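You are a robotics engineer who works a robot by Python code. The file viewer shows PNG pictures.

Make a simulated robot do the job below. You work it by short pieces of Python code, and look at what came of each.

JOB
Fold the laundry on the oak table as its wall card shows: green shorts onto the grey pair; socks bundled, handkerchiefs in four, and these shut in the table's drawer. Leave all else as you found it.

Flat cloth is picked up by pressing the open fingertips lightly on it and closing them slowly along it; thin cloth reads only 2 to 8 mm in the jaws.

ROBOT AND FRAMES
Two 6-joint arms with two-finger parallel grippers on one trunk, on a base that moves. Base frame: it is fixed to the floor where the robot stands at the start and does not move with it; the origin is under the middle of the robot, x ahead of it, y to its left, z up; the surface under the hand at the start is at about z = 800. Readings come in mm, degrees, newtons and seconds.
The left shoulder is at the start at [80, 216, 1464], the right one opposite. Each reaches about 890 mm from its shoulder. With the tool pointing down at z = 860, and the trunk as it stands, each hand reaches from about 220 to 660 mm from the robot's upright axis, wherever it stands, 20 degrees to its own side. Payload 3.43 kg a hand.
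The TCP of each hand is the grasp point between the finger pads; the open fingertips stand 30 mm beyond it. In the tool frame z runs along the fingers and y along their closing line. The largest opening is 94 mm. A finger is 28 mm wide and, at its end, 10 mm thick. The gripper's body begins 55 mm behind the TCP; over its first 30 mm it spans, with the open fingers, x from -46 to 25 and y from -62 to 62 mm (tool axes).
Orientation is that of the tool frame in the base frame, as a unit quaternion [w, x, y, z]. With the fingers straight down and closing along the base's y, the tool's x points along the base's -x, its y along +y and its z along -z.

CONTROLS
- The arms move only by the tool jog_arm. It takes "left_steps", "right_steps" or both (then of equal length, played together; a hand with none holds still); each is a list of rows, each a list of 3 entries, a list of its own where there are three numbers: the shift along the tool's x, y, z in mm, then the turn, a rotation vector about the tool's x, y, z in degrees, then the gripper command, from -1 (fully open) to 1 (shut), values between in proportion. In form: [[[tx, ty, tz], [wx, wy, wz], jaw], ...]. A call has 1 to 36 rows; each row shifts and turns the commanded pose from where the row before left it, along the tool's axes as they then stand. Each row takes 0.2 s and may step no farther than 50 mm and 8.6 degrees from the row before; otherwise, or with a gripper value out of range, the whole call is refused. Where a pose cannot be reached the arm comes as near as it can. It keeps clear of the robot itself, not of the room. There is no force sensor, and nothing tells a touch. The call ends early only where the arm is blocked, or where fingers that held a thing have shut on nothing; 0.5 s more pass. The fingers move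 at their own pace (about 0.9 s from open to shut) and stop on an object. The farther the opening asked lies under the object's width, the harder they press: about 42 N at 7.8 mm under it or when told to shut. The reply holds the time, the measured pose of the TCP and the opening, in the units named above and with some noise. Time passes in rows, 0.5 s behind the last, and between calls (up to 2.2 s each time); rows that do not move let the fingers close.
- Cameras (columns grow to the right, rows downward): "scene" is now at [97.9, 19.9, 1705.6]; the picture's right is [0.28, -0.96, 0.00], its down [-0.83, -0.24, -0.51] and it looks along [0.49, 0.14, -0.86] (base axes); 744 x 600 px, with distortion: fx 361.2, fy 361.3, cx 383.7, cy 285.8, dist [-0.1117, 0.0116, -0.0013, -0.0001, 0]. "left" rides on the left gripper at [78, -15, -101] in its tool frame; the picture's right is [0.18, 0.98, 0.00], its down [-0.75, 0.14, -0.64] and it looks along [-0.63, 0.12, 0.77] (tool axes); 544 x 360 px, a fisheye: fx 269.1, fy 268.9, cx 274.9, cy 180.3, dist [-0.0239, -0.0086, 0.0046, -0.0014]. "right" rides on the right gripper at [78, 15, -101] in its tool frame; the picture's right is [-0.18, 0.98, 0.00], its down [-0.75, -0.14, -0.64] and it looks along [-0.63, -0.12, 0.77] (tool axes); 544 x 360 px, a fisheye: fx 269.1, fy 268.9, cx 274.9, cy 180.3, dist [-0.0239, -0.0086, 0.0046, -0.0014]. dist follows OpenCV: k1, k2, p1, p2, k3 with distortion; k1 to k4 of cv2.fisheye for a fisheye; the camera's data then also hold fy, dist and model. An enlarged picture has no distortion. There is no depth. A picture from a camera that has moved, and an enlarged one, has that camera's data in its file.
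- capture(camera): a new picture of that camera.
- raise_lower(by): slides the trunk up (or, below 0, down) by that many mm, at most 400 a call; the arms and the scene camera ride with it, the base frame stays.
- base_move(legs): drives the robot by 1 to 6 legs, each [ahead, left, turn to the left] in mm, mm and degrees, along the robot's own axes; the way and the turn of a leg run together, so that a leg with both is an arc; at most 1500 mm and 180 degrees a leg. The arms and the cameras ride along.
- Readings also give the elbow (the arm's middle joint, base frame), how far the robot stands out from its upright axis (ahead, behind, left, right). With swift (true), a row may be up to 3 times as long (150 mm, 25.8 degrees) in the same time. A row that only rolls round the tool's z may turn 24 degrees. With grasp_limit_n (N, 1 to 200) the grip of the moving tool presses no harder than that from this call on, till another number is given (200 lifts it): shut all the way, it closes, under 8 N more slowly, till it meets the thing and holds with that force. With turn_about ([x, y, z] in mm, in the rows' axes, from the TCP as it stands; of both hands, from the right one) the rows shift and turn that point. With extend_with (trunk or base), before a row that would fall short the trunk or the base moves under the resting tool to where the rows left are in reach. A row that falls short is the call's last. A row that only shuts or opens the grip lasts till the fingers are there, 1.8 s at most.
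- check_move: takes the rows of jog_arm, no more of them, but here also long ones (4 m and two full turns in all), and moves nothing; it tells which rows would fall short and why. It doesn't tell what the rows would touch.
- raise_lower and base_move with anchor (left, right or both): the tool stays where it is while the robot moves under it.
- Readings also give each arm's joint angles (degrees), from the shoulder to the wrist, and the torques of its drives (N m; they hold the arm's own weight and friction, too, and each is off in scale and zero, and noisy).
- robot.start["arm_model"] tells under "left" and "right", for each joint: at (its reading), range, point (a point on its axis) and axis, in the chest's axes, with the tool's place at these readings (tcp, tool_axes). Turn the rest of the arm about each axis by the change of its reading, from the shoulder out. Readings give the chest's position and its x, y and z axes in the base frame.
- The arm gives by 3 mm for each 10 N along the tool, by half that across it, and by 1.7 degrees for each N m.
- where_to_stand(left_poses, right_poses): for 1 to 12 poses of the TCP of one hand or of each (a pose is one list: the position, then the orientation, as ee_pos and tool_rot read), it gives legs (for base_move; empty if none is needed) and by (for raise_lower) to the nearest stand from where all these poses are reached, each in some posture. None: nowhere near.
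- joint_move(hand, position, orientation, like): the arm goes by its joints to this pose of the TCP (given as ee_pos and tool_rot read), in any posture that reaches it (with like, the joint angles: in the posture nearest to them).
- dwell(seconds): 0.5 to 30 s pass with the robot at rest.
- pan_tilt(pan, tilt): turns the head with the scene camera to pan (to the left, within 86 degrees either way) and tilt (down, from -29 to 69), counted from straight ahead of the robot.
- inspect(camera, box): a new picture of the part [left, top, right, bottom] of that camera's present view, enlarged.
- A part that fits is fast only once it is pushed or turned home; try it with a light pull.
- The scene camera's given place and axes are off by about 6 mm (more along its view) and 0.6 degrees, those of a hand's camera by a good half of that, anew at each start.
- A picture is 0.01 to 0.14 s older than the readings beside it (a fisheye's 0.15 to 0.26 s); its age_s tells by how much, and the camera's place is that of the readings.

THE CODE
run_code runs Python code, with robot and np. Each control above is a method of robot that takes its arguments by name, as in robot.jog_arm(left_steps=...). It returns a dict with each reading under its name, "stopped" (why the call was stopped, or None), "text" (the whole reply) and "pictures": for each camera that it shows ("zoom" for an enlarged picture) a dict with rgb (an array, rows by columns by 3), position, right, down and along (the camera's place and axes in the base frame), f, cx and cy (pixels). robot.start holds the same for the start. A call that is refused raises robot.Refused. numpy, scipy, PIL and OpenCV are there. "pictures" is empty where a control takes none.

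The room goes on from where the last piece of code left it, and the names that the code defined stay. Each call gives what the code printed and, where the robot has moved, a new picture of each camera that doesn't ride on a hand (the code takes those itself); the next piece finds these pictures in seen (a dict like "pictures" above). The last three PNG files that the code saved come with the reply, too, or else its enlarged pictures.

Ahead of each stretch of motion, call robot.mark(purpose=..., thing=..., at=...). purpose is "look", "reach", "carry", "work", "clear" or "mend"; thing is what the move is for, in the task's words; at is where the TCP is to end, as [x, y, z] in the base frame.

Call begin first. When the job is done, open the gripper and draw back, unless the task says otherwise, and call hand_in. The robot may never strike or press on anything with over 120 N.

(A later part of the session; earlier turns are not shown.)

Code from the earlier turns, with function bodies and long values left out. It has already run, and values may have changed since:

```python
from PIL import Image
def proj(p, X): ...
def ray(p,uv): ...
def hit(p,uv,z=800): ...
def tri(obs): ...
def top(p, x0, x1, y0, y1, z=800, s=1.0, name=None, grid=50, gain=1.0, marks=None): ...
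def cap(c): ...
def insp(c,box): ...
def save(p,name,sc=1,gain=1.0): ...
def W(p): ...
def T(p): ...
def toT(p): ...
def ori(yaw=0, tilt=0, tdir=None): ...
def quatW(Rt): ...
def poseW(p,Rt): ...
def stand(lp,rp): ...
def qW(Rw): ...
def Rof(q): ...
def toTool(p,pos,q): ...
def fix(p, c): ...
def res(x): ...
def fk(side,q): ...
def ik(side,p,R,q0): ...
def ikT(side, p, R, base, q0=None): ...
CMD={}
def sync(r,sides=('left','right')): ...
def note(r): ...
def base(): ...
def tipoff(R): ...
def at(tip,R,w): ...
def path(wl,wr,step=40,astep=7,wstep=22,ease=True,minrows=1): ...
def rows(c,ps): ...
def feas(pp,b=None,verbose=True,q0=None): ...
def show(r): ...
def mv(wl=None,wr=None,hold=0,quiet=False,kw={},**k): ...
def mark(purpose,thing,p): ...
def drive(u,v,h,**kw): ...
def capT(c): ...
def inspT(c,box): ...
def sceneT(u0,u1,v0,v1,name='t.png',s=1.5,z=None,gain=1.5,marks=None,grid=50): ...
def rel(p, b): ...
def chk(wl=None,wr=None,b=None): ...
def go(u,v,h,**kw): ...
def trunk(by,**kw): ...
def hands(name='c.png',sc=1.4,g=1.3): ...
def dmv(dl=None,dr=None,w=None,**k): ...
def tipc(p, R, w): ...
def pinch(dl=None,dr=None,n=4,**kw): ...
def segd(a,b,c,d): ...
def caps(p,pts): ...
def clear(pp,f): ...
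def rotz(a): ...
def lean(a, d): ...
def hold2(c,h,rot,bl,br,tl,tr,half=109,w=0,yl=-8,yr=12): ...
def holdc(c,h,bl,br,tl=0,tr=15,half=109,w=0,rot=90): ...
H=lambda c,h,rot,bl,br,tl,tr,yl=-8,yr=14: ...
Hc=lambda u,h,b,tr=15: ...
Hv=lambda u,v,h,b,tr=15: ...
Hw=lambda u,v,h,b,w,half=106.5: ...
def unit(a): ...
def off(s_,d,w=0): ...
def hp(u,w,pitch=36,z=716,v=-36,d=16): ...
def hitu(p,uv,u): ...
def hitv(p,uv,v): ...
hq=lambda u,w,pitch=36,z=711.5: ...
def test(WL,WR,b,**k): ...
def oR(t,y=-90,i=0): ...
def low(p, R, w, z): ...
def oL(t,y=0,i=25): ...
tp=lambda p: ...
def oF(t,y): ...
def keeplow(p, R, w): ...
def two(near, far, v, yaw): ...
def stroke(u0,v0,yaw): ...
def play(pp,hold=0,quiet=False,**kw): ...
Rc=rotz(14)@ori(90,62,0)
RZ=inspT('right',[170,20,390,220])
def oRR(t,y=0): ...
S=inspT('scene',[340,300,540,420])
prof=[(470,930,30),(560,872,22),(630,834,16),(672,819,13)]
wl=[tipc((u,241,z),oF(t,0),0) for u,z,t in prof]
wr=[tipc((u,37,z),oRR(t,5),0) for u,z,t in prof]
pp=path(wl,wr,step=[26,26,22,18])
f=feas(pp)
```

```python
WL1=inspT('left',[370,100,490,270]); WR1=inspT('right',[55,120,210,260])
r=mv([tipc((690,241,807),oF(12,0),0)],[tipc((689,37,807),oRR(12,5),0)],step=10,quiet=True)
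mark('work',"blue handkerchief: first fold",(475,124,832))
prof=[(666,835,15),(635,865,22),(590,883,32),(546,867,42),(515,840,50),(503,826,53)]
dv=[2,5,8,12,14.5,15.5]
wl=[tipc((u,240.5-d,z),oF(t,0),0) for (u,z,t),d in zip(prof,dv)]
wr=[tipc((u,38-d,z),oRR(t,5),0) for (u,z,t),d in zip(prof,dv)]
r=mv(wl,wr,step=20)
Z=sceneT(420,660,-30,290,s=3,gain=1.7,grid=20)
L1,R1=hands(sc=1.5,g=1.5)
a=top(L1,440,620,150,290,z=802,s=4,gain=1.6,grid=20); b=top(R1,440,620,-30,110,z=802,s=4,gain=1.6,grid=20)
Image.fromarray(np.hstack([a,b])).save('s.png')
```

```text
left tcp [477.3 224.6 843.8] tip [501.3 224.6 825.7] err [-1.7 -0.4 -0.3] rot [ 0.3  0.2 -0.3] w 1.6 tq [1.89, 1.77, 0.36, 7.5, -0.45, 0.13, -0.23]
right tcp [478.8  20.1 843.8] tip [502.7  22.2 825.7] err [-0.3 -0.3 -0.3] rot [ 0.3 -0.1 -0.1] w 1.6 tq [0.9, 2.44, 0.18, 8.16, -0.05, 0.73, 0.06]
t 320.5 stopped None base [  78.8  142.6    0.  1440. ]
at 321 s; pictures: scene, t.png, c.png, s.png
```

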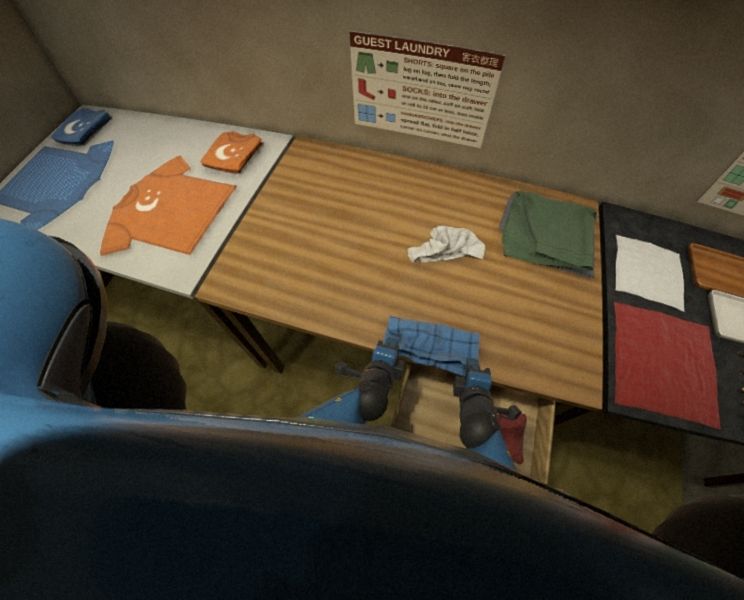

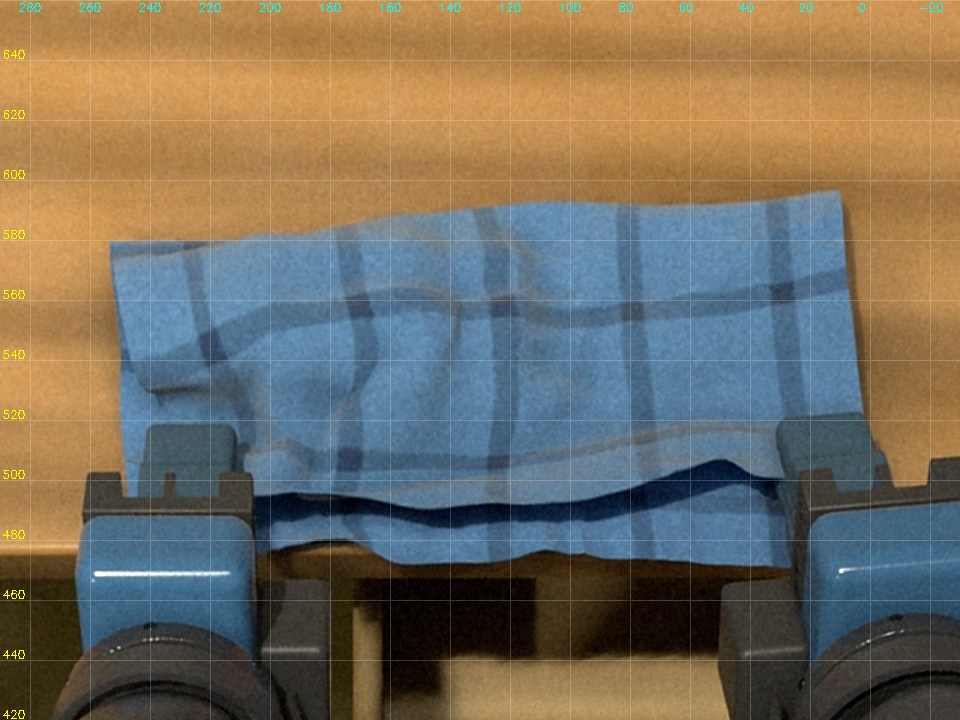

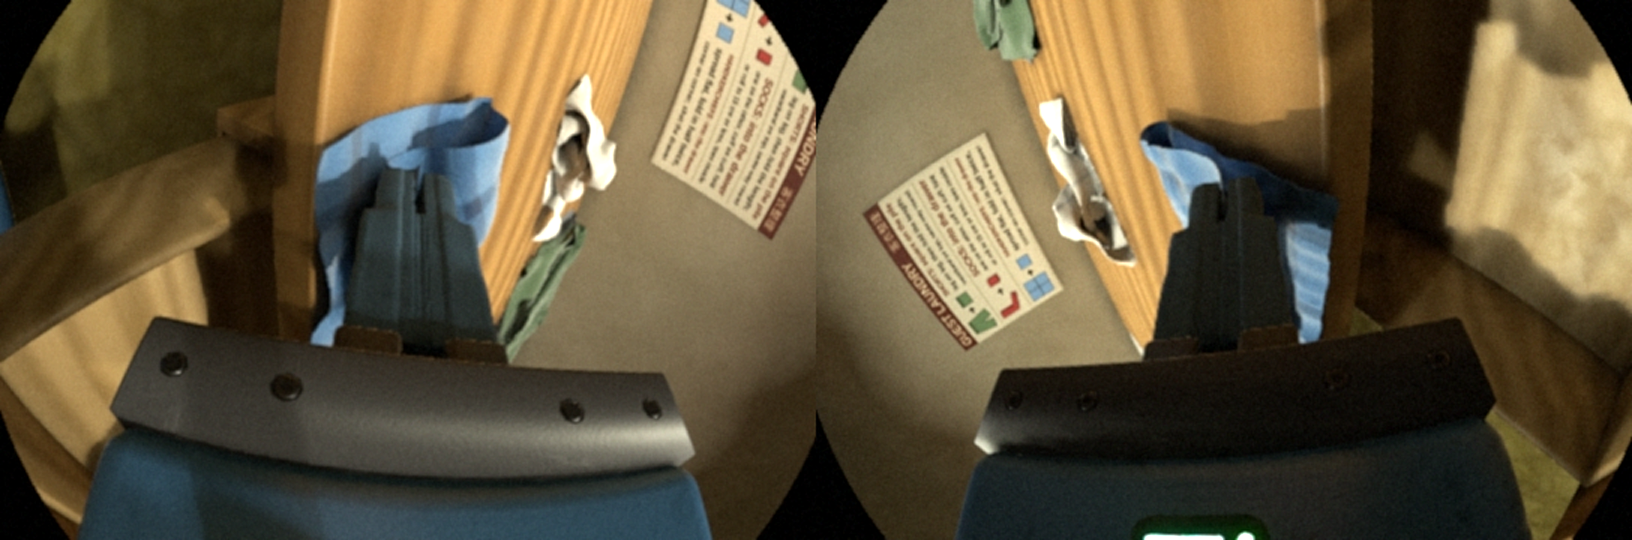

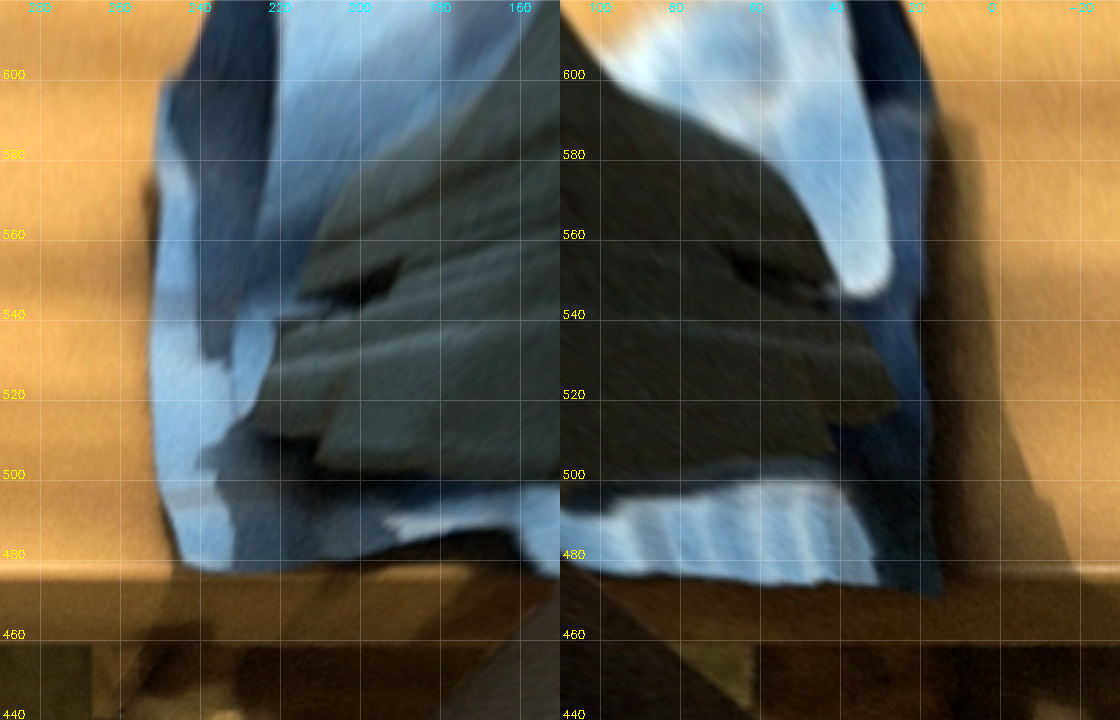

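```python
RLf=oF(55,0); RRf=oRR(55,3)
wl=[tipc((496,226,814),RLf,0),tipc((496,226,806.5),RLf,0),tipc((486,226,806.5),RLf,0),tipc((486,226,812),RLf,0)]
wr=[tipc((491,25,814),RRf,0),tipc((491,25,806.5),RRf,0),tipc((483,25,806.5),RRf,0),tipc((483,25,812),RRf,0)]
r=mv(wl,wr,step=[10,7,6,7],quiet=True)
mark('clear',"blue handkerchief: let go of the first fold",(430,125,840))
wl=[keeplow((486,226,812),RLf,18),keeplow((458,228,812),oF(53,0),20),keeplow((440,240,816),oF(46,0),24)]
wr=[keeplow((483,25,812),RRf,18),keeplow((455,23,812),oRR(53,3),20),keeplow((438,22,812),oRR(48,3),24)]
r=mv(wl,wr,step=[6,14,16],wstep=9)
Z=sceneT(420,660,-30,290,s=3,gain=1.7,grid=20)
LZ=inspT('left',[190,30,390,230]); RZ=inspT('right',[150,30,350,230]); save(np.hstack([LZ['rgb'],RZ['rgb']]),'c.png',1.35,1.7)
```

```text
left tcp [425.7 239.8 846.1] tip [447.3 239.8 825.3] err [-1.  -0.2  0.6] rot [ 0.2 -0.  -0.1] w 22.4 tq [1.73, -0.72, 0.43, 6.9, -0.65, 0.33, -0.1]
right tcp [423.   21.5 840.4] tip [445.2  22.6 820.3] err [-0.8  0.2 -0.6] rot [ 0.2 -0.2  0.1] w 23.8 tq [1.69, 1.6, 0.56, 7.55, -0.18, 0.67, 0.11]
t 324.4 stopped None base [  78.7  142.5    0.  1439.9]
at 324 s; pictures: scene, t.png, c.png
```

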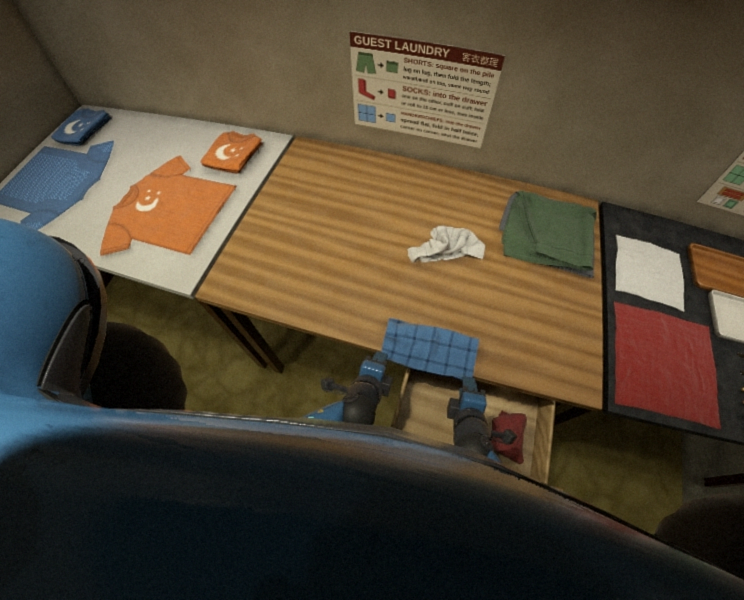

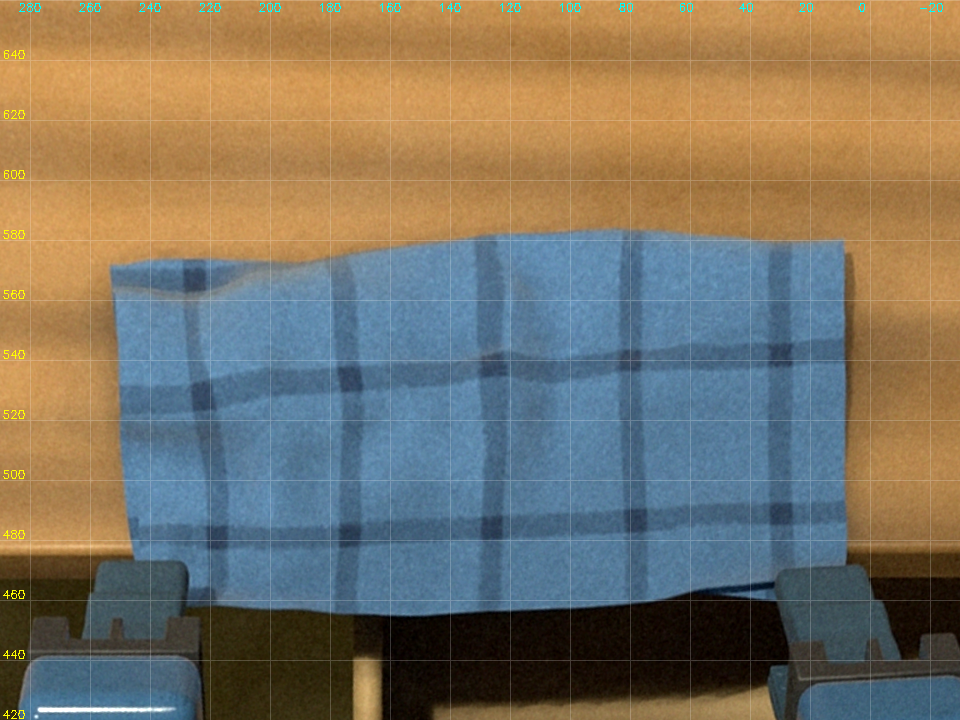

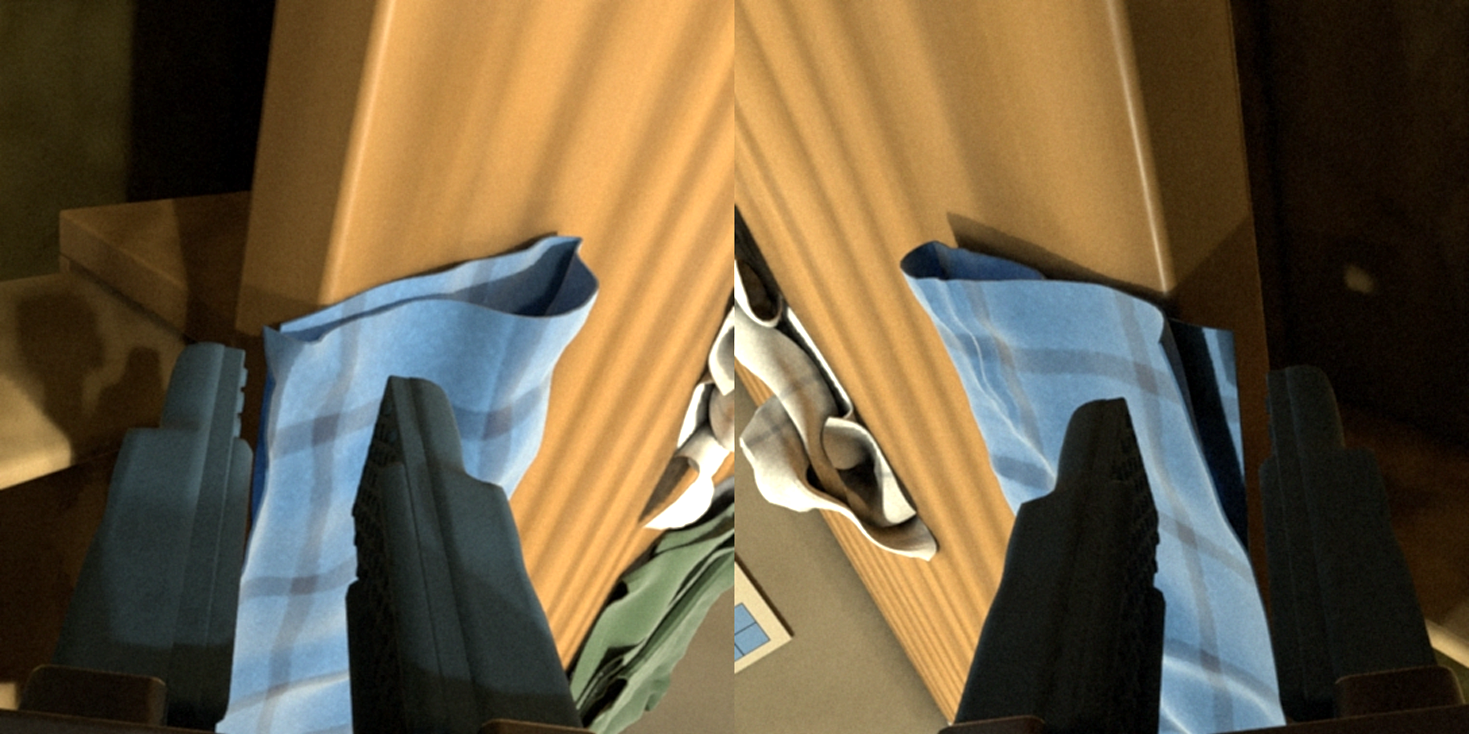

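```python
def oS(l,y=0): # closing along v, fingers leaning toward -v by l (negative: toward +v)
    return lean(l,-90)@ori(y,0)
Rc=rotz(22)@ori(90,58,0)
wl=[tipc((450,300,850),lean(30,-30)@ori(-70,0),35),tipc((490,330,860),lean(40,-70)@ori(-30,0),50),keeplow((515,310,830),oS(50),56),keeplow((515,295,815),oS(50),56)]
wr=[keeplow((437,100,803),rotz(14)@ori(90,48,0),34),keeplow((438,170,792),rotz(20)@ori(90,52,0),40),keeplow((440,215,786),rotz(22)@ori(90,55,0),40),keeplow((446,222,786),Rc,40)]
pp=path(wl,wr,step=30); f=feas(pp); clear(pp,f)
print(robot.check_move(left_steps=rows(CMD['left'],pp['left']),right_steps=rows(CMD['right'],pp['right']))['text'])
```

```text
left 20 err 0.0 bad [] qmin [-40. -30.  75. -36. -98. -74.] qmax [ 22.   4. 115.  48. -45. -17.] dq 14.3 elbz 1076 camz 919
right 20 err 0.0 bad [] qmin [-63. -30.  79. -65. -40. -31.] qmax [-39. -11. 102. -42. -38.  -6.] dq 4.8 elbz 1077 camz 872
clearance [134, 139, 139, 139, 138, 136, 134, 134, 135, 137, 140, 141, 135, 128, 120, 111, 100, 88, 71, 53] (4, 4)
right hand would fall short: row 19, 20 (row 19: the arm would meet the robot's body; short by 6.0 mm and 1.0 degrees; no clear posture reaches the last pose from here; it does with the base 0.0 mm ahead and 100.0 to the left; it does with the tool turned by [-1.0, 12.0, 9.0] degrees about the base axes; with extend_with the robot looks for a place from which the rows are in reach)
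at 324 s; pictures: scene
```

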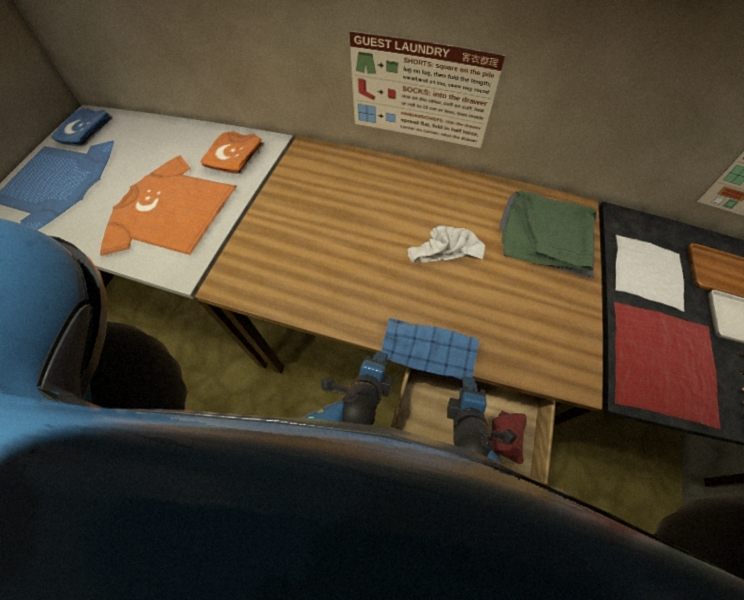

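```python
def sim(seq,**k):
    # seq: list of (wl,wr); checks them in one go without moving
    sv=dict(CMD); L=[];R=[]
    for wl_,wr_,kk in seq:
        pp=path(wl_,wr_,**kk); n=len(next(iter(pp.values())))
        L+=pp.get('left',[CMD['left']]*n); R+=pp.get('right',[CMD['right']]*n)
        CMD['left']=L[-1]; CMD['right']=R[-1]
    CMD.update(sv); pp={'left':L,'right':R}; f=feas(pp); clear(pp,f)
    ix=np.unique(np.linspace(0,len(L)-1,min(len(L),34)).round().astype(int))
    print(robot.check_move(left_steps=rows(CMD['left'],[L[i] for i in ix]),right_steps=rows(CMD['right'],[R[i] for i in ix]))['text'], ix)
    return pp,f
Rc=rotz(24)@ori(90,48,0)
wl=[tipc((450,300,850),lean(30,-30)@ori(-70,0),35),tipc((490,330,860),lean(40,-70)@ori(-30,0),50),keeplow((513,315,830),oS(48),56),keeplow((513,300,816),oS(48),56)]
wr=[keeplow((437,100,803),rotz(14)@ori(90,46,0),34),keeplow((438,170,794),rotz(22)@ori(90,46,0),40),keeplow((441,212,788),rotz(24)@ori(90,46,0),40),keeplow((446,222,786),Rc,40)]
s1=(wl,wr,dict(step=30))
s2=(None,[keeplow((468,229,790),Rc,40),keeplow((470,229,802),Rc,30),keeplow((470,229,803),Rc,0),keeplow((486,229,852),Rc,0)],dict(step=16))
s3=([keeplow((515,262,810),oS(48),56),keeplow((515,228,810),oS(48),56)],None,dict(step=16))
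s4=(None,[keeplow((440,215,815),Rc,20),tipc((420,60,830),oRR(40,10),30),tipc((410,-110,830),oRR(35,10),30)],dict(step=35))
s5=([tipc((515,205,840),oS(35),0),tipc((515,130,885),oS(5),0),tipc((515,60,845),oS(-20),0),tipc((515,30,812),oS(-28),0)],None,dict(step=25))
pp,f=sim([s1,s2,s3,s4,s5])
```

```text
left 60 err 14.6 bad [58, 59] qmin [ -51.  -30.   12.  -36. -101.  -74.] qmax [ 22.  48. 115.  48. -45.  57.] dq 32.7 elbz 1076 camz 918
right 60 err 0.0 bad [] qmin [ -60.  -36.   83.  -42.  -53. -138.] qmax [ 27.  -8. 113.  26. -39. -30.] dq 24.6 elbz 1076 camz 889
clearance [133, 139, 139, 139, 138, 135, 133, 132, 132, 133, 135, 136, 134, 127, 120, 112, 102, 89, 71, 51, 42, 32, 33, 42, 41, 36, 29, 28, 23, 13, 5, 0, -5, -6, 8, 32, 44, 63, 93, 126, 158, 189, 220, 253, 285, 287, 286, 283, 281, 279, 255, 227, 200, 174, 149, 124, 90, 61, 39, 31] (4, 4)
left hand would fall short: row 34 (row 34: the arm is stretched; short by 17.0 mm and 3.0 degrees; the last pose is in reach with the trunk moved by -50.0 mm; with extend_with the robot looks for a place from which the rows are in reach)
right hand would fall short: row 26, 27, 28, 29, 30, 31, 32, 33, 34 (row 26: the arm would meet the robot's body; short by 31.0 mm and 1.0 degrees; no clear posture reaches the last pose from here; it does with the base 100.0 mm ahead and 0.0 to the left; it does with the tool turned by [-11.0, -5.0, -9.0] degrees about the base axes; with extend_with the robot looks for a place from which the rows are in reach) [ 0  2  4  5  7  9 11 13 14 16 18 20 21 23 25 27 29 30 32 34 36 38 39 41
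 43 45 46 48 50 52 54 55 57 59]
at 324 s; pictures: scene
```

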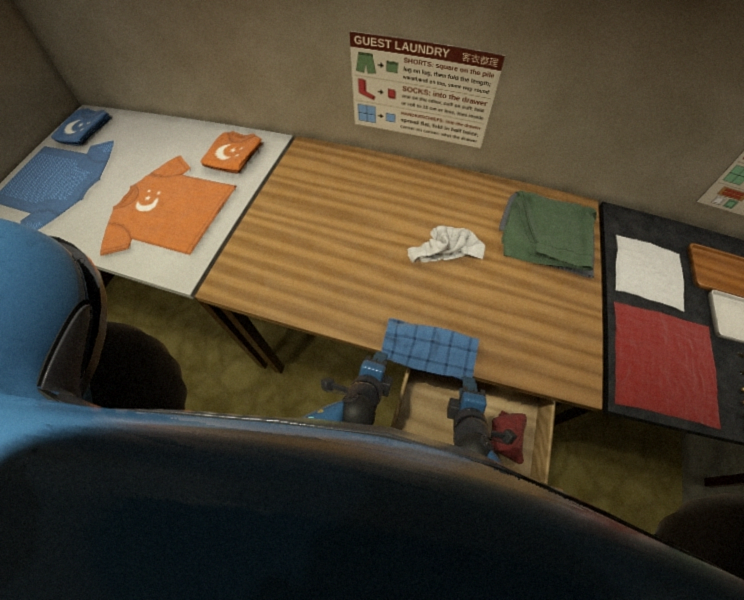

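```python
def sim(seq,b=None,quiet=False):
    sv=dict(CMD); L=[];R=[]
    for wl_,wr_,kk in seq:
        pp=path(wl_,wr_,**kk); n=len(next(iter(pp.values())))
        L+=pp.get('left',[CMD['left']]*n); R+=pp.get('right',[CMD['right']]*n)
        CMD['left']=L[-1]; CMD['right']=R[-1]
    CMD.update(sv); pp={'left':L,'right':R}; f=feas(pp,b=b); clear(pp,f)
    ix=np.unique(np.linspace(0,len(L)-1,min(len(L),34)).round().astype(int))
    g=(lambda p:rel(p,b)) if b else (lambda p:p)
    print(robot.check_move(left_steps=rows(CMD['left'],[g(L[i]) for i in ix]),right_steps=rows(CMD['right'],[g(R[i]) for i in ix]))['text'], ix)
    return pp,f
s2=(None,[keeplow((468,229,790),Rc,40),keeplow((470,229,802),Rc,30),keeplow((470,229,803),Rc,0),keeplow((479,229,848),Rc,0)],dict(step=16))
s3=([keeplow((519,262,810),oS(48),56),keeplow((519,228,810),oS(48),56)],None,dict(step=16))
s4=(None,[keeplow((440,215,815),Rc,20),tipc((440,60,835),oRR(40,10),30),tipc((450,-130,850),oRR(30,10),30)],dict(step=35))
b=(78.7,142.5,0,1372)
pp,f=sim([s1,s2,s3,s4,s5],b=b)
```

```text
left 61 err 0.0 bad [] qmin [ -51.  -31.   39.  -31. -113.  -70.] qmax [ 22.  40. 127.  48. -56.  51.] dq 14.2 elbz 1008 camz 918
right 61 err 0.0 bad [] qmin [ -60.  -33.   99.  -35.  -76. -124.] qmax [ 24. -10. 128.  17. -48. -40.] dq 14.5 elbz 1009 camz 889
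clearance [133, 139, 139, 139, 138, 135, 133, 132, 132, 133, 135, 136, 134, 127, 120, 112, 102, 89, 71, 51, 42, 33, 32, 42, 42, 37, 32, 31, 27, 19, 12, 7, 4, 3, 18, 36, 42, 58, 85, 117, 147, 176, 206, 236, 266, 296, 295, 294, 292, 291, 281, 253, 222, 190, 161, 133, 106, 85, 62, 36, 24] (4, 4)
right hand would fall short: row 26, 27, 28, 29, 30, 31, 32, 33, 34 (row 26: the arm would meet the robot's body; short by 8.0 mm and 0.0 degrees; the last pose is in reach with the trunk moved by -100.0 mm; with extend_with the robot looks for a place from which the rows are in reach) [ 0  2  4  5  7  9 11 13 15 16 18 20 22 24 25 27 29 31 33 35 36 38 40 42
 44 45 47 49 51 53 55 56 58 60]
at 324 s; pictures: scene
```

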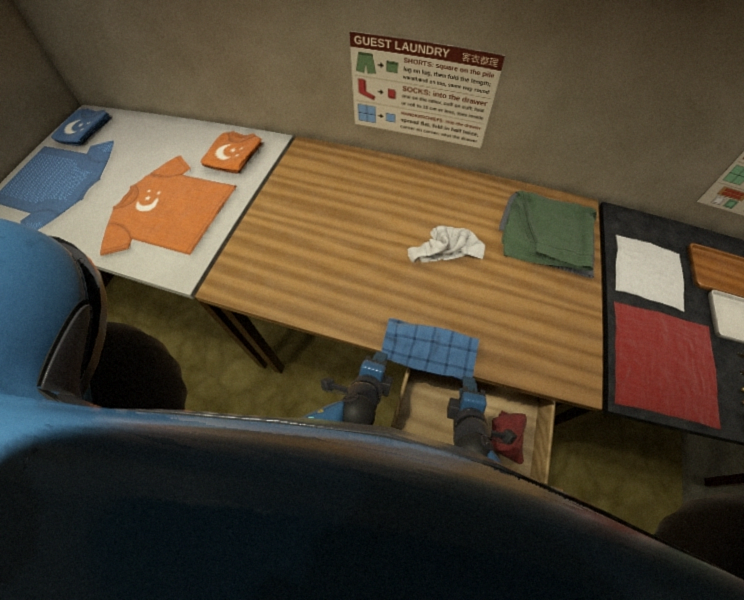

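```python
s4=(None,[keeplow((440,215,815),Rc,20),tipc((440,60,835),oRR(40,8),30),tipc((440,-160,845),oRR(28,-20),30)],dict(step=35))
pp,f=sim([s1,s2,s3,s4,s5],b=b)
mark('reach',"blue handkerchief, left end",(519,250,835))
trunk(-68,anchor='both')
r=mv(s1[0],s1[1],**s1[2])
LZ=inspT('left',[170,20,390,220]); RZ=inspT('right',[170,20,390,220]); save(np.hstack([LZ['rgb'],RZ['rgb']]),'c.png',1.35,1.9)
```

```text
left 61 err 0.0 bad [] qmin [ -51.  -31.   39.  -31. -113.  -70.] qmax [ 22.  40. 127.  48. -56.  51.] dq 14.2 elbz 1008 camz 918
right 61 err 0.0 bad [] qmin [-60. -33.  99. -35. -72. -85.] qmax [ 15. -10. 128.  -2. -48. -40.] dq 9.9 elbz 1009 camz 889
clearance [133, 139, 139, 139, 138, 135, 133, 132, 132, 133, 135, 136, 134, 127, 120, 112, 102, 89, 71, 51, 42, 33, 32, 42, 42, 37, 32, 31, 27, 19, 12, 7, 4, 3, 19, 36, 44, 63, 94, 127, 159, 191, 223, 257, 289, 310, 307, 306, 305, 304, 301, 274, 244, 214, 185, 156, 128, 105, 80, 53, 39] (4, 4)
every row is in reach [ 0  2  4  5  7  9 11 13 15 16 18 20 22 24 25 27 29 31 33 35 36 38 40 42
 44 45 47 49 51 53 55 56 58 60]
left tcp [425.4 240.2 846.7] tip [446.9 239.4 825.8] err [0. 0. 0.] rot [0. 0. 0.] w 22.4 tq [1.47, -0.56, 0.48, 7.37, -0.6, 0.47, -0.13]
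right tcp [423.2  21.  841. ] tip [445.5  21.4 820.9] err [0. 0. 0.] rot [0. 0. 0.] w 23.8 tq [0.92, 1.06, 0.52, 7.67, -0.26, 0.78, 0.02]
t 326.0 stopped None base [  78.7  142.6    0.  1372.7]
left tcp [514.5 302.9 855.6] tip [514.5 280.6 835.5] err [ 1.5 -0.6 -1.3] rot [ 0.1 -0.  -0.2] w 56.4 tq [1.58, 7.54, 0.55, 6.76, 0.89, -0.15, -0.15]
right tcp [437.2 219.3 821.4] tip [457.6 228.3 801.3] err [-0.6  0.9  0.5] rot [-0.3 -0.1  0. ] w 40.8 tq [1.91, 7.5, 0.3, 7.83, -0.1, 0.77, 0.0]
t 330.5 stopped None base [  78.8  142.6    0.  1372.7]
at 330 s; pictures: scene, c.png
```

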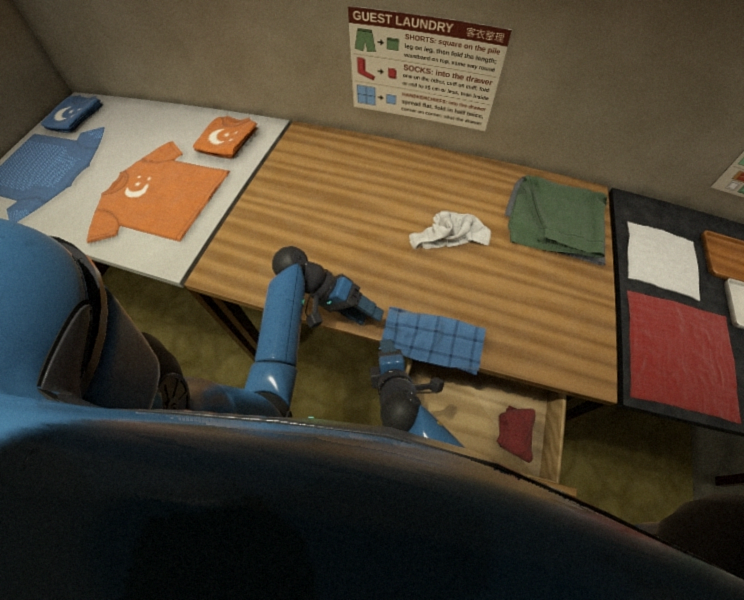

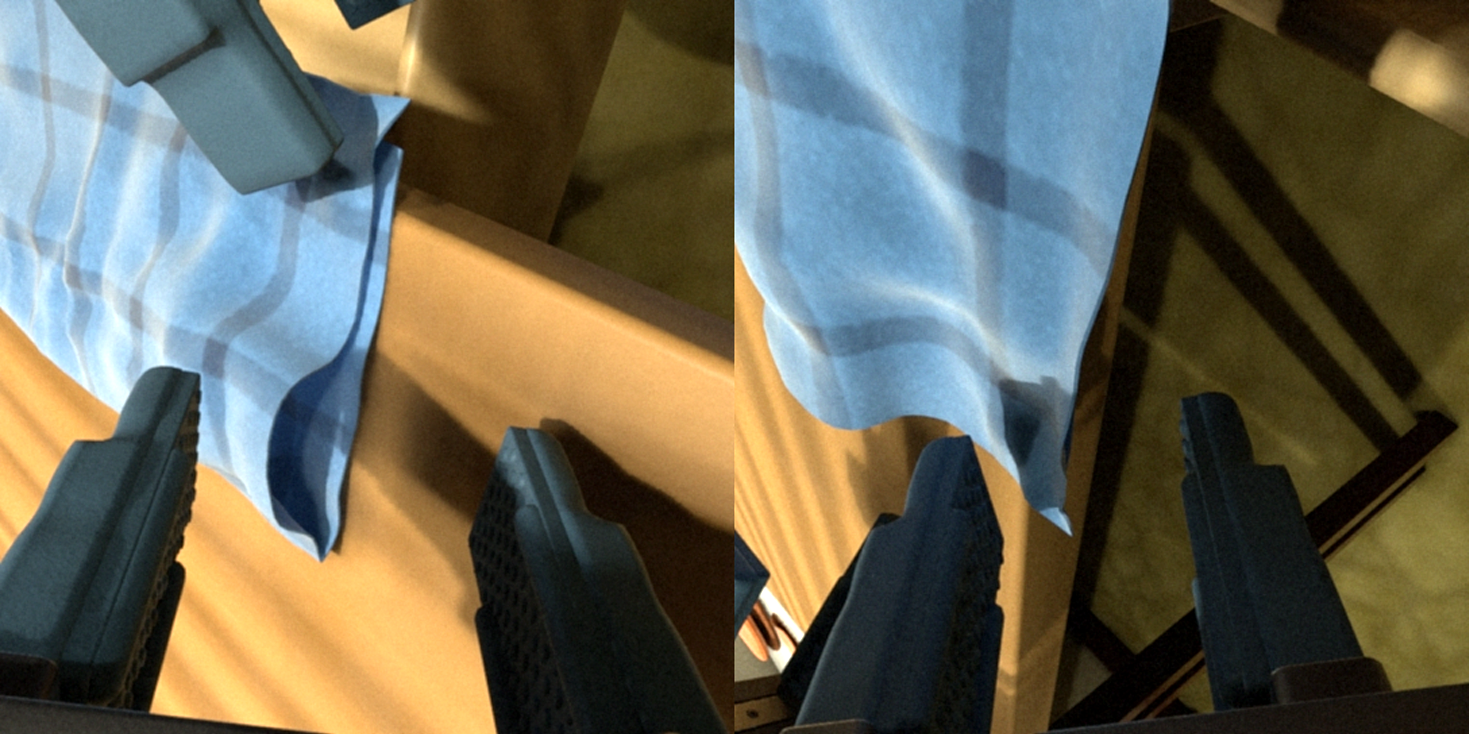

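```python
print(np.round(hit(LZ,np.array([[403,148],[410,98]])/1.35,801.5),1))
Rc=rotz(12)@ori(90,48,0)
wr=[keeplow((466,227,787),rotz(15)@ori(90,48,0),40),keeplow((472.5,228,793),Rc,38),keeplow((473,228,804),Rc,32),keeplow((475,228,810),Rc,26),keeplow((481,228,811),Rc,18),keeplow((481,228,811),Rc,0)]
r=mv(None,wr,step=[14,8,8,6,6,6],wstep=10,hold=1)
if r['right_gripper_width']>1:
    r=mv(None,[keeplow((484,228,848),Rc,0)],step=14)
LZ=inspT('left',[170,20,390,220]); RZ=inspT('right',[170,20,390,220]); save(np.hstack([LZ['rgb'],RZ['rgb']]),'c.png',1.35,1.9)
```

```text
[[465.4 247.2 801.5]
 [456.7 246.4 801.5]]
left tcp [513.6 303.  856. ] tip [513.6 280.7 835.9] err [ 0.6 -0.5 -0.9] rot [ 0.1 -0.  -0.2] w 56.4 tq [1.77, 8.38, 0.39, 6.72, 0.96, -0.21, -0.17]
right tcp [459.1 223.8 831. ] tip [480.9 228.4 810.9] err [-0.1  0.4 -0.1] rot [ 0.1  0.  -0. ] w 1.9 tq [0.89, 8.25, 0.22, 8.23, -0.21, 0.5, -0.04]
t 332.5 stopped None base [  78.8  142.7    0.  1372.7]
left tcp [513.7 303.  856. ] tip [513.7 280.7 835.9] err [ 0.7 -0.5 -0.9] rot [ 0.1 -0.1 -0.3] w 56.4 tq [1.98, 7.41, 0.78, 6.67, 0.93, -0.19, -0.17]
right tcp [462.1 223.9 867.9] tip [483.9 228.5 847.8] err [-0.1  0.5 -0.2] rot [ 0.1  0.1 -0. ] w 1.9 tq [1.43, 9.14, 0.16, 8.11, -0.38, 0.69, 0.04]
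t 333.6 stopped None base [  78.7  142.6    0.  1372.7]
at 334 s; pictures: scene, c.png
```

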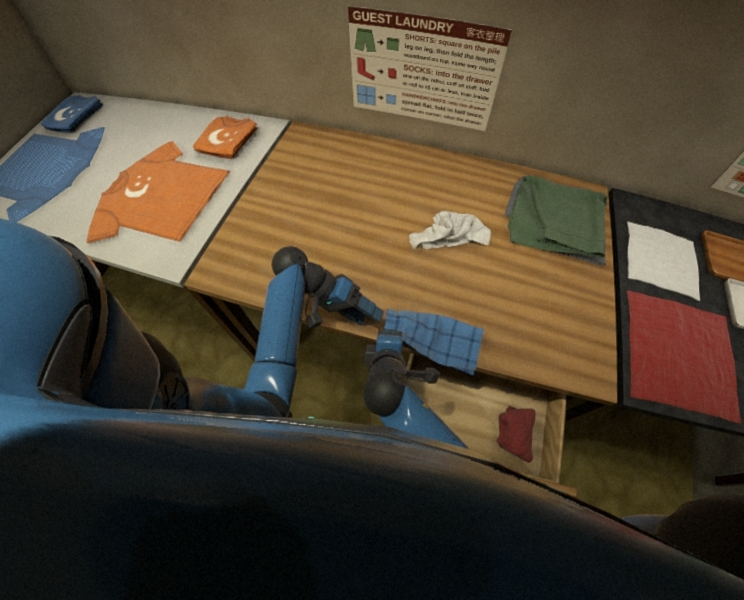

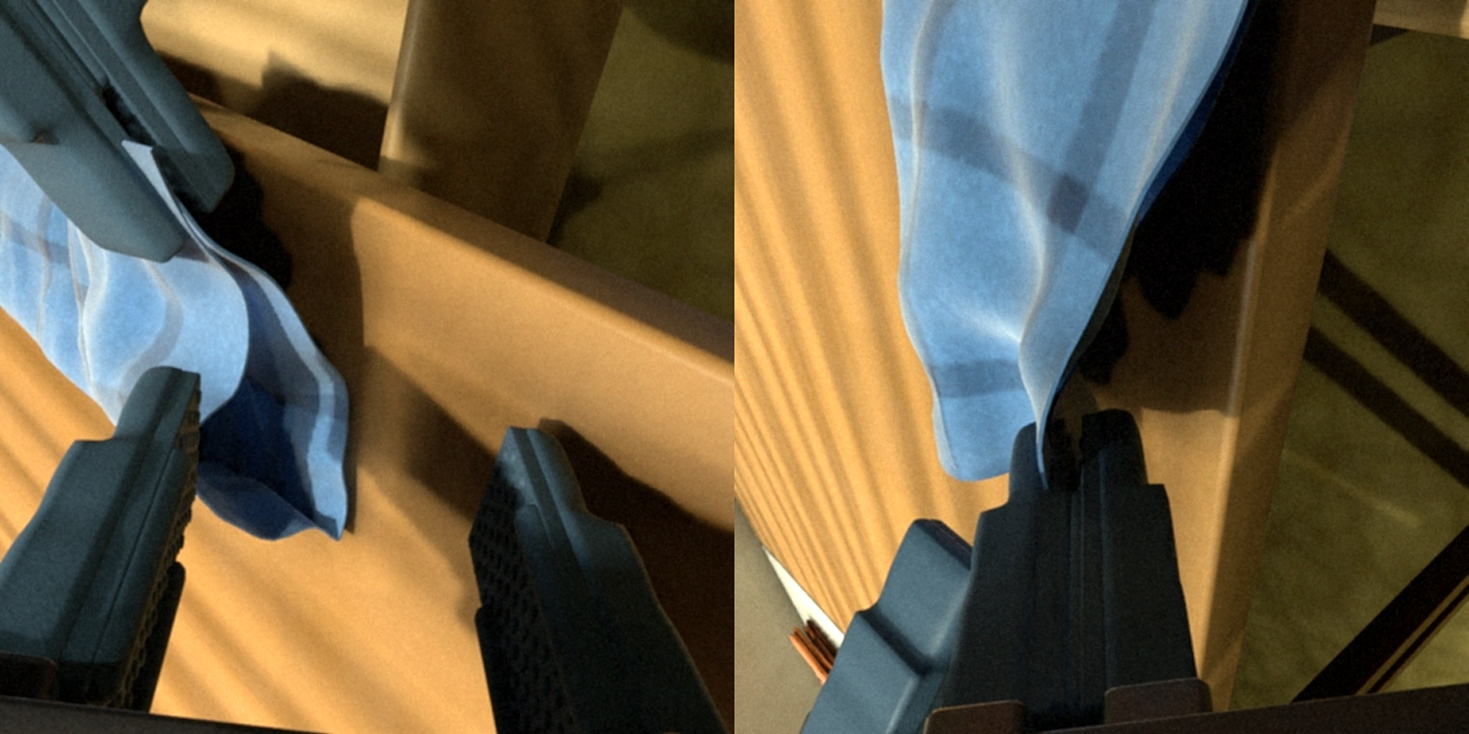

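```python
for v_ in (244,248):
    print(v_,[tuple(np.round(hitv(LZ,np.array([px])/1.35,v_)[0])[[0,2]].astype(int).tolist()) for px in ((200,240),(240,262),(275,285),(310,335),(345,385),(350,430),(343,535))],'top',[tuple(np.round(hitv(LZ,np.array([px])/1.35,v_)[0])[[0,2]].astype(int).tolist()) for px in ((230,275),(247,330),(235,395),(200,430),(200,500))])
Z=sceneT(440,620,150,300,s=5,gain=1.7,grid=20)
```

```text
244 [(482, 848), (487, 839), (492, 829), (504, 817), (520, 802), (534, 797), (573, 790)] top [(489, 841), (501, 835), (516, 837), (523, 846), (542, 845)]
248 [(481, 851), (485, 842), (490, 832), (502, 821), (517, 806), (531, 801), (568, 795)] top [(487, 844), (499, 838), (513, 840), (520, 849), (539, 848)]
at 334 s; pictures: t.png
```

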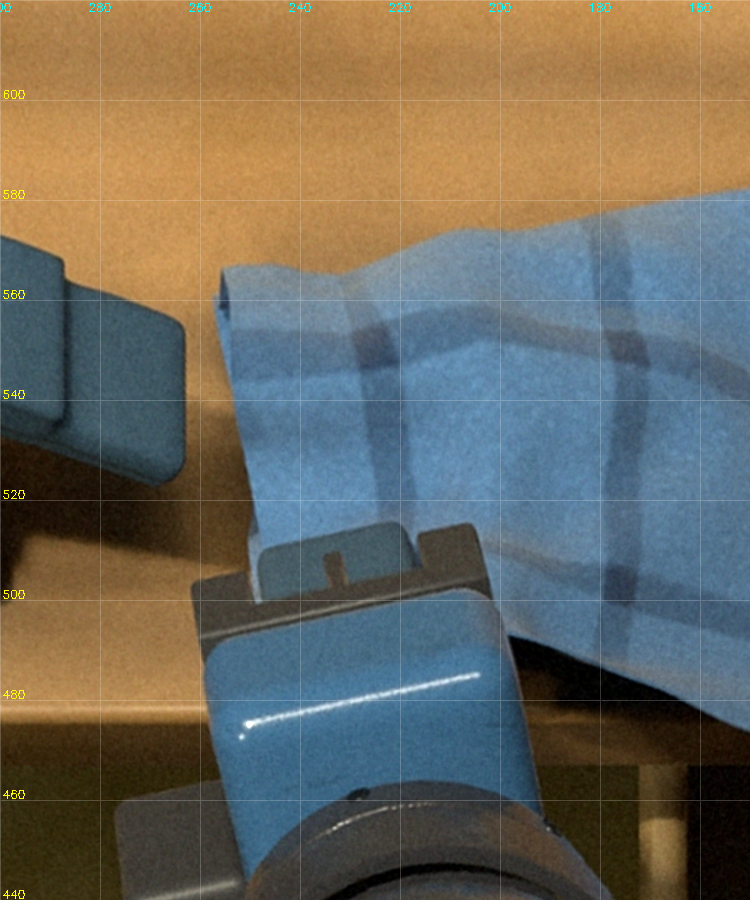

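```python
S48=oS(48)
wl=[keeplow((497,268,810),S48,94),keeplow((494,250,809.5),S48,94),keeplow((494,228,809.5),S48,94),keeplow((509,228,809.5),S48,90),keeplow((520,228,809.5),S48,80)]
R0_=keeplow((483,228,854),Rc,0)
wr=[R0_,R0_,R0_,keeplow((481,228,843),Rc,0),keeplow((478,228,826),Rc,0)]
pp=path(wl,wr,step=[16,12,11,9,9],wstep=16); f=feas(pp); clear(pp,f)
n1=[i for i,p in enumerate(pp['left']) if (p[0]+p[1][:,2]*30)[0]>496 and i>4][0]; print(n1,len(pp['left']))
r=play({k:v[:n1] for k,v in pp.items()})
LZ=inspT('left',[170,20,440,220]); RZ=inspT('right',[170,20,390,220]); save(LZ,'l.png',1.7,1.9); save(RZ,'r.png',1.3,1.9)
```

```text
left 12 err 0.0 bad [] qmin [   2.   -3.   93.   48. -103.   -7.] qmax [ 14.   1.  99.  48. -95.   2.] dq 2.2 elbz 1009 camz 927
right 12 err 0.0 bad [] qmin [-61.  -8. 100. -39. -66. -36.] qmax [-60.  -8. 105. -37. -62. -32.] dq 1.4 elbz 1009 camz 914
clearance [20, 5, -6, -16, -22, -25, -24, -22, -10, -1, 6, 9] (4, 4)
8 12
left tcp [495.8 218.4 863.5] tip [495.8 196.1 843.4] err [ 0.3 -0.6 -0.9] rot [ 0.2 -0.   0.1] w 94.0 tq [1.44, 6.23, 0.47, 6.79, 1.07, 0.02, -0.11]
right tcp [460.5 223.5 872.6] tip [482.3 228.1 852.5] err [-0.5  0.1 -0.6] rot [ 0.1  0.  -0. ] w 1.9 tq [1.27, 8.44, 0.08, 8.27, -0.25, 0.7, 0.05]
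t 335.6 stopped None base [  78.9  142.7    0.  1372.7]
at 336 s; pictures: scene, l.png, r.png
```

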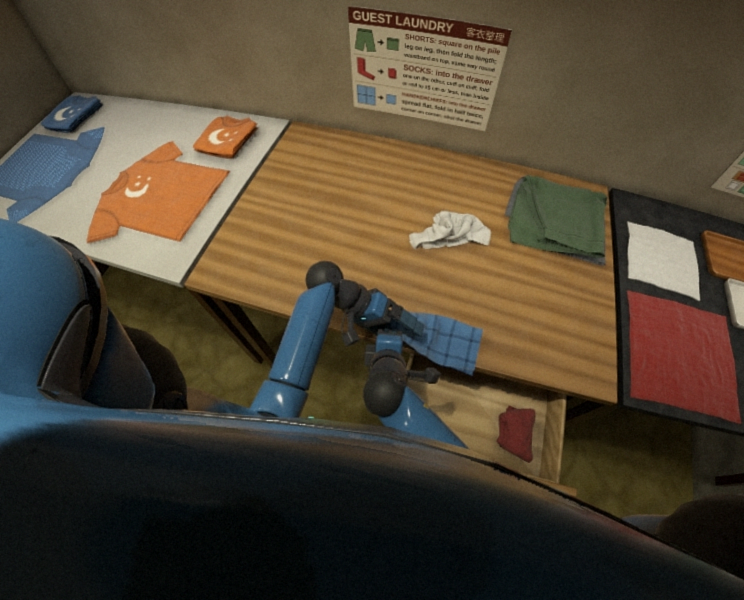

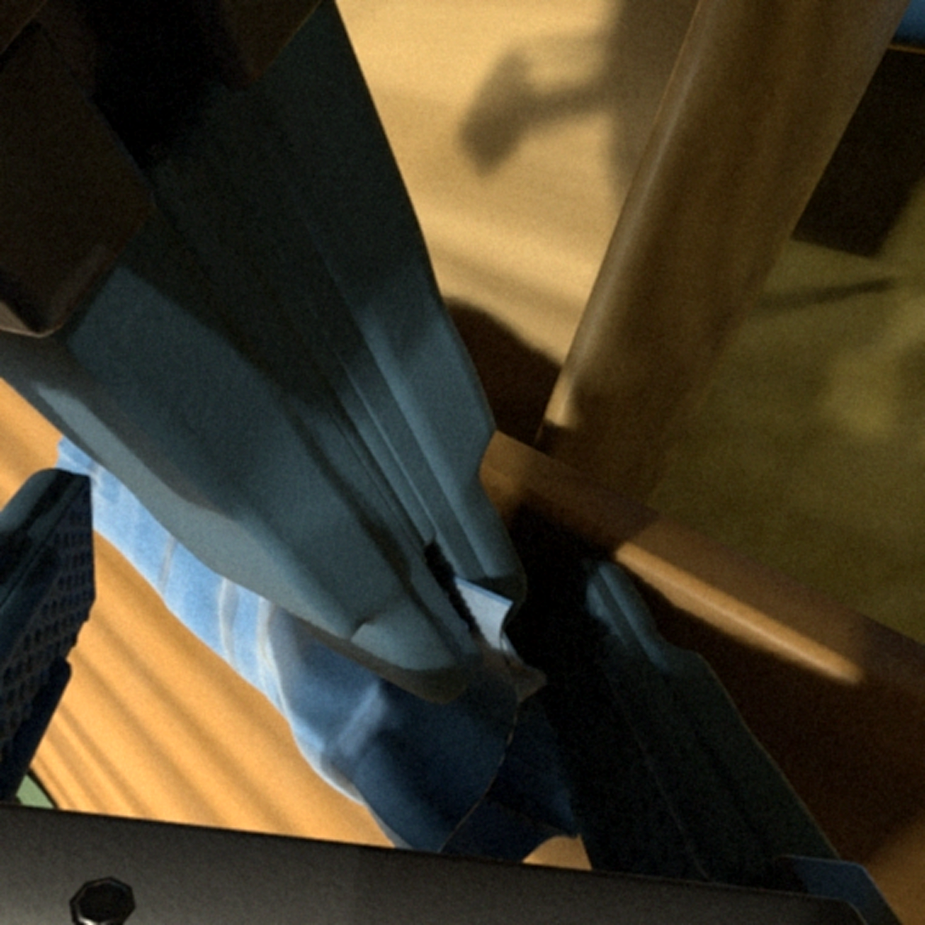

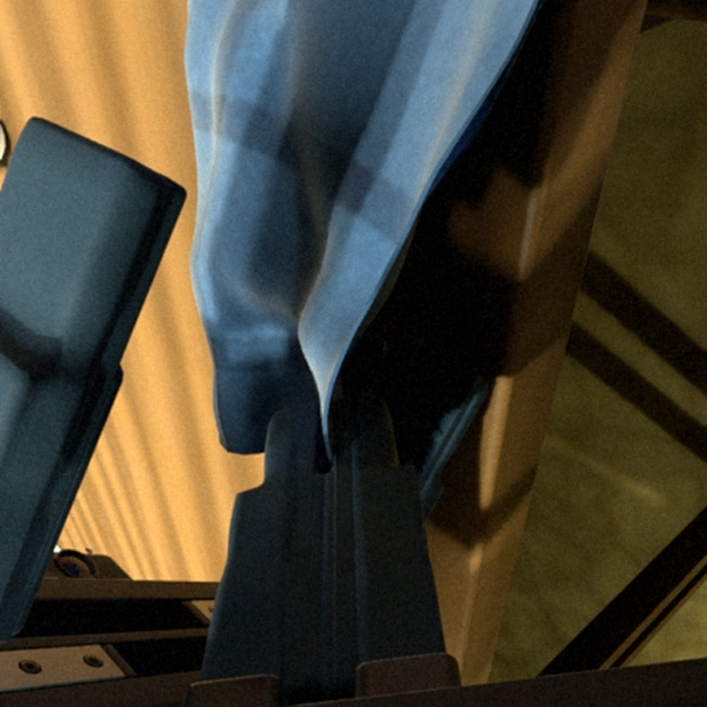

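```python
r=play({k:v[n1:] for k,v in pp.items()})
LZ=inspT('left',[170,20,440,220]); RZ=inspT('right',[120,20,390,220]); save(LZ,'l.png',1.7,2.6); save(RZ,'r.png',1.5,2.0)
Z=sceneT(420,640,-20,300,s=3,gain=1.9,grid=20)
```

```text
left tcp [521.1 222.8 858.6] tip [521.1 200.5 838.5] err [ 1.1 -0.7 -0.7] rot [ 0.1 -0.   0. ] w 79.4 tq [1.87, 7.06, 0.45, 7.3, 0.97, -0.04, -0.16]
right tcp [456.1 223.9 845.5] tip [477.9 228.5 825.4] err [-0.1  0.5 -0.6] rot [ 0.1  0.  -0. ] w 1.9 tq [1.42, 9.34, 0.12, 8.18, -0.34, 0.57, 0.04]
t 337.0 stopped None base [  78.8  142.7    0.  1372.7]
at 337 s; pictures: scene, l.png, r.png, t.png
```

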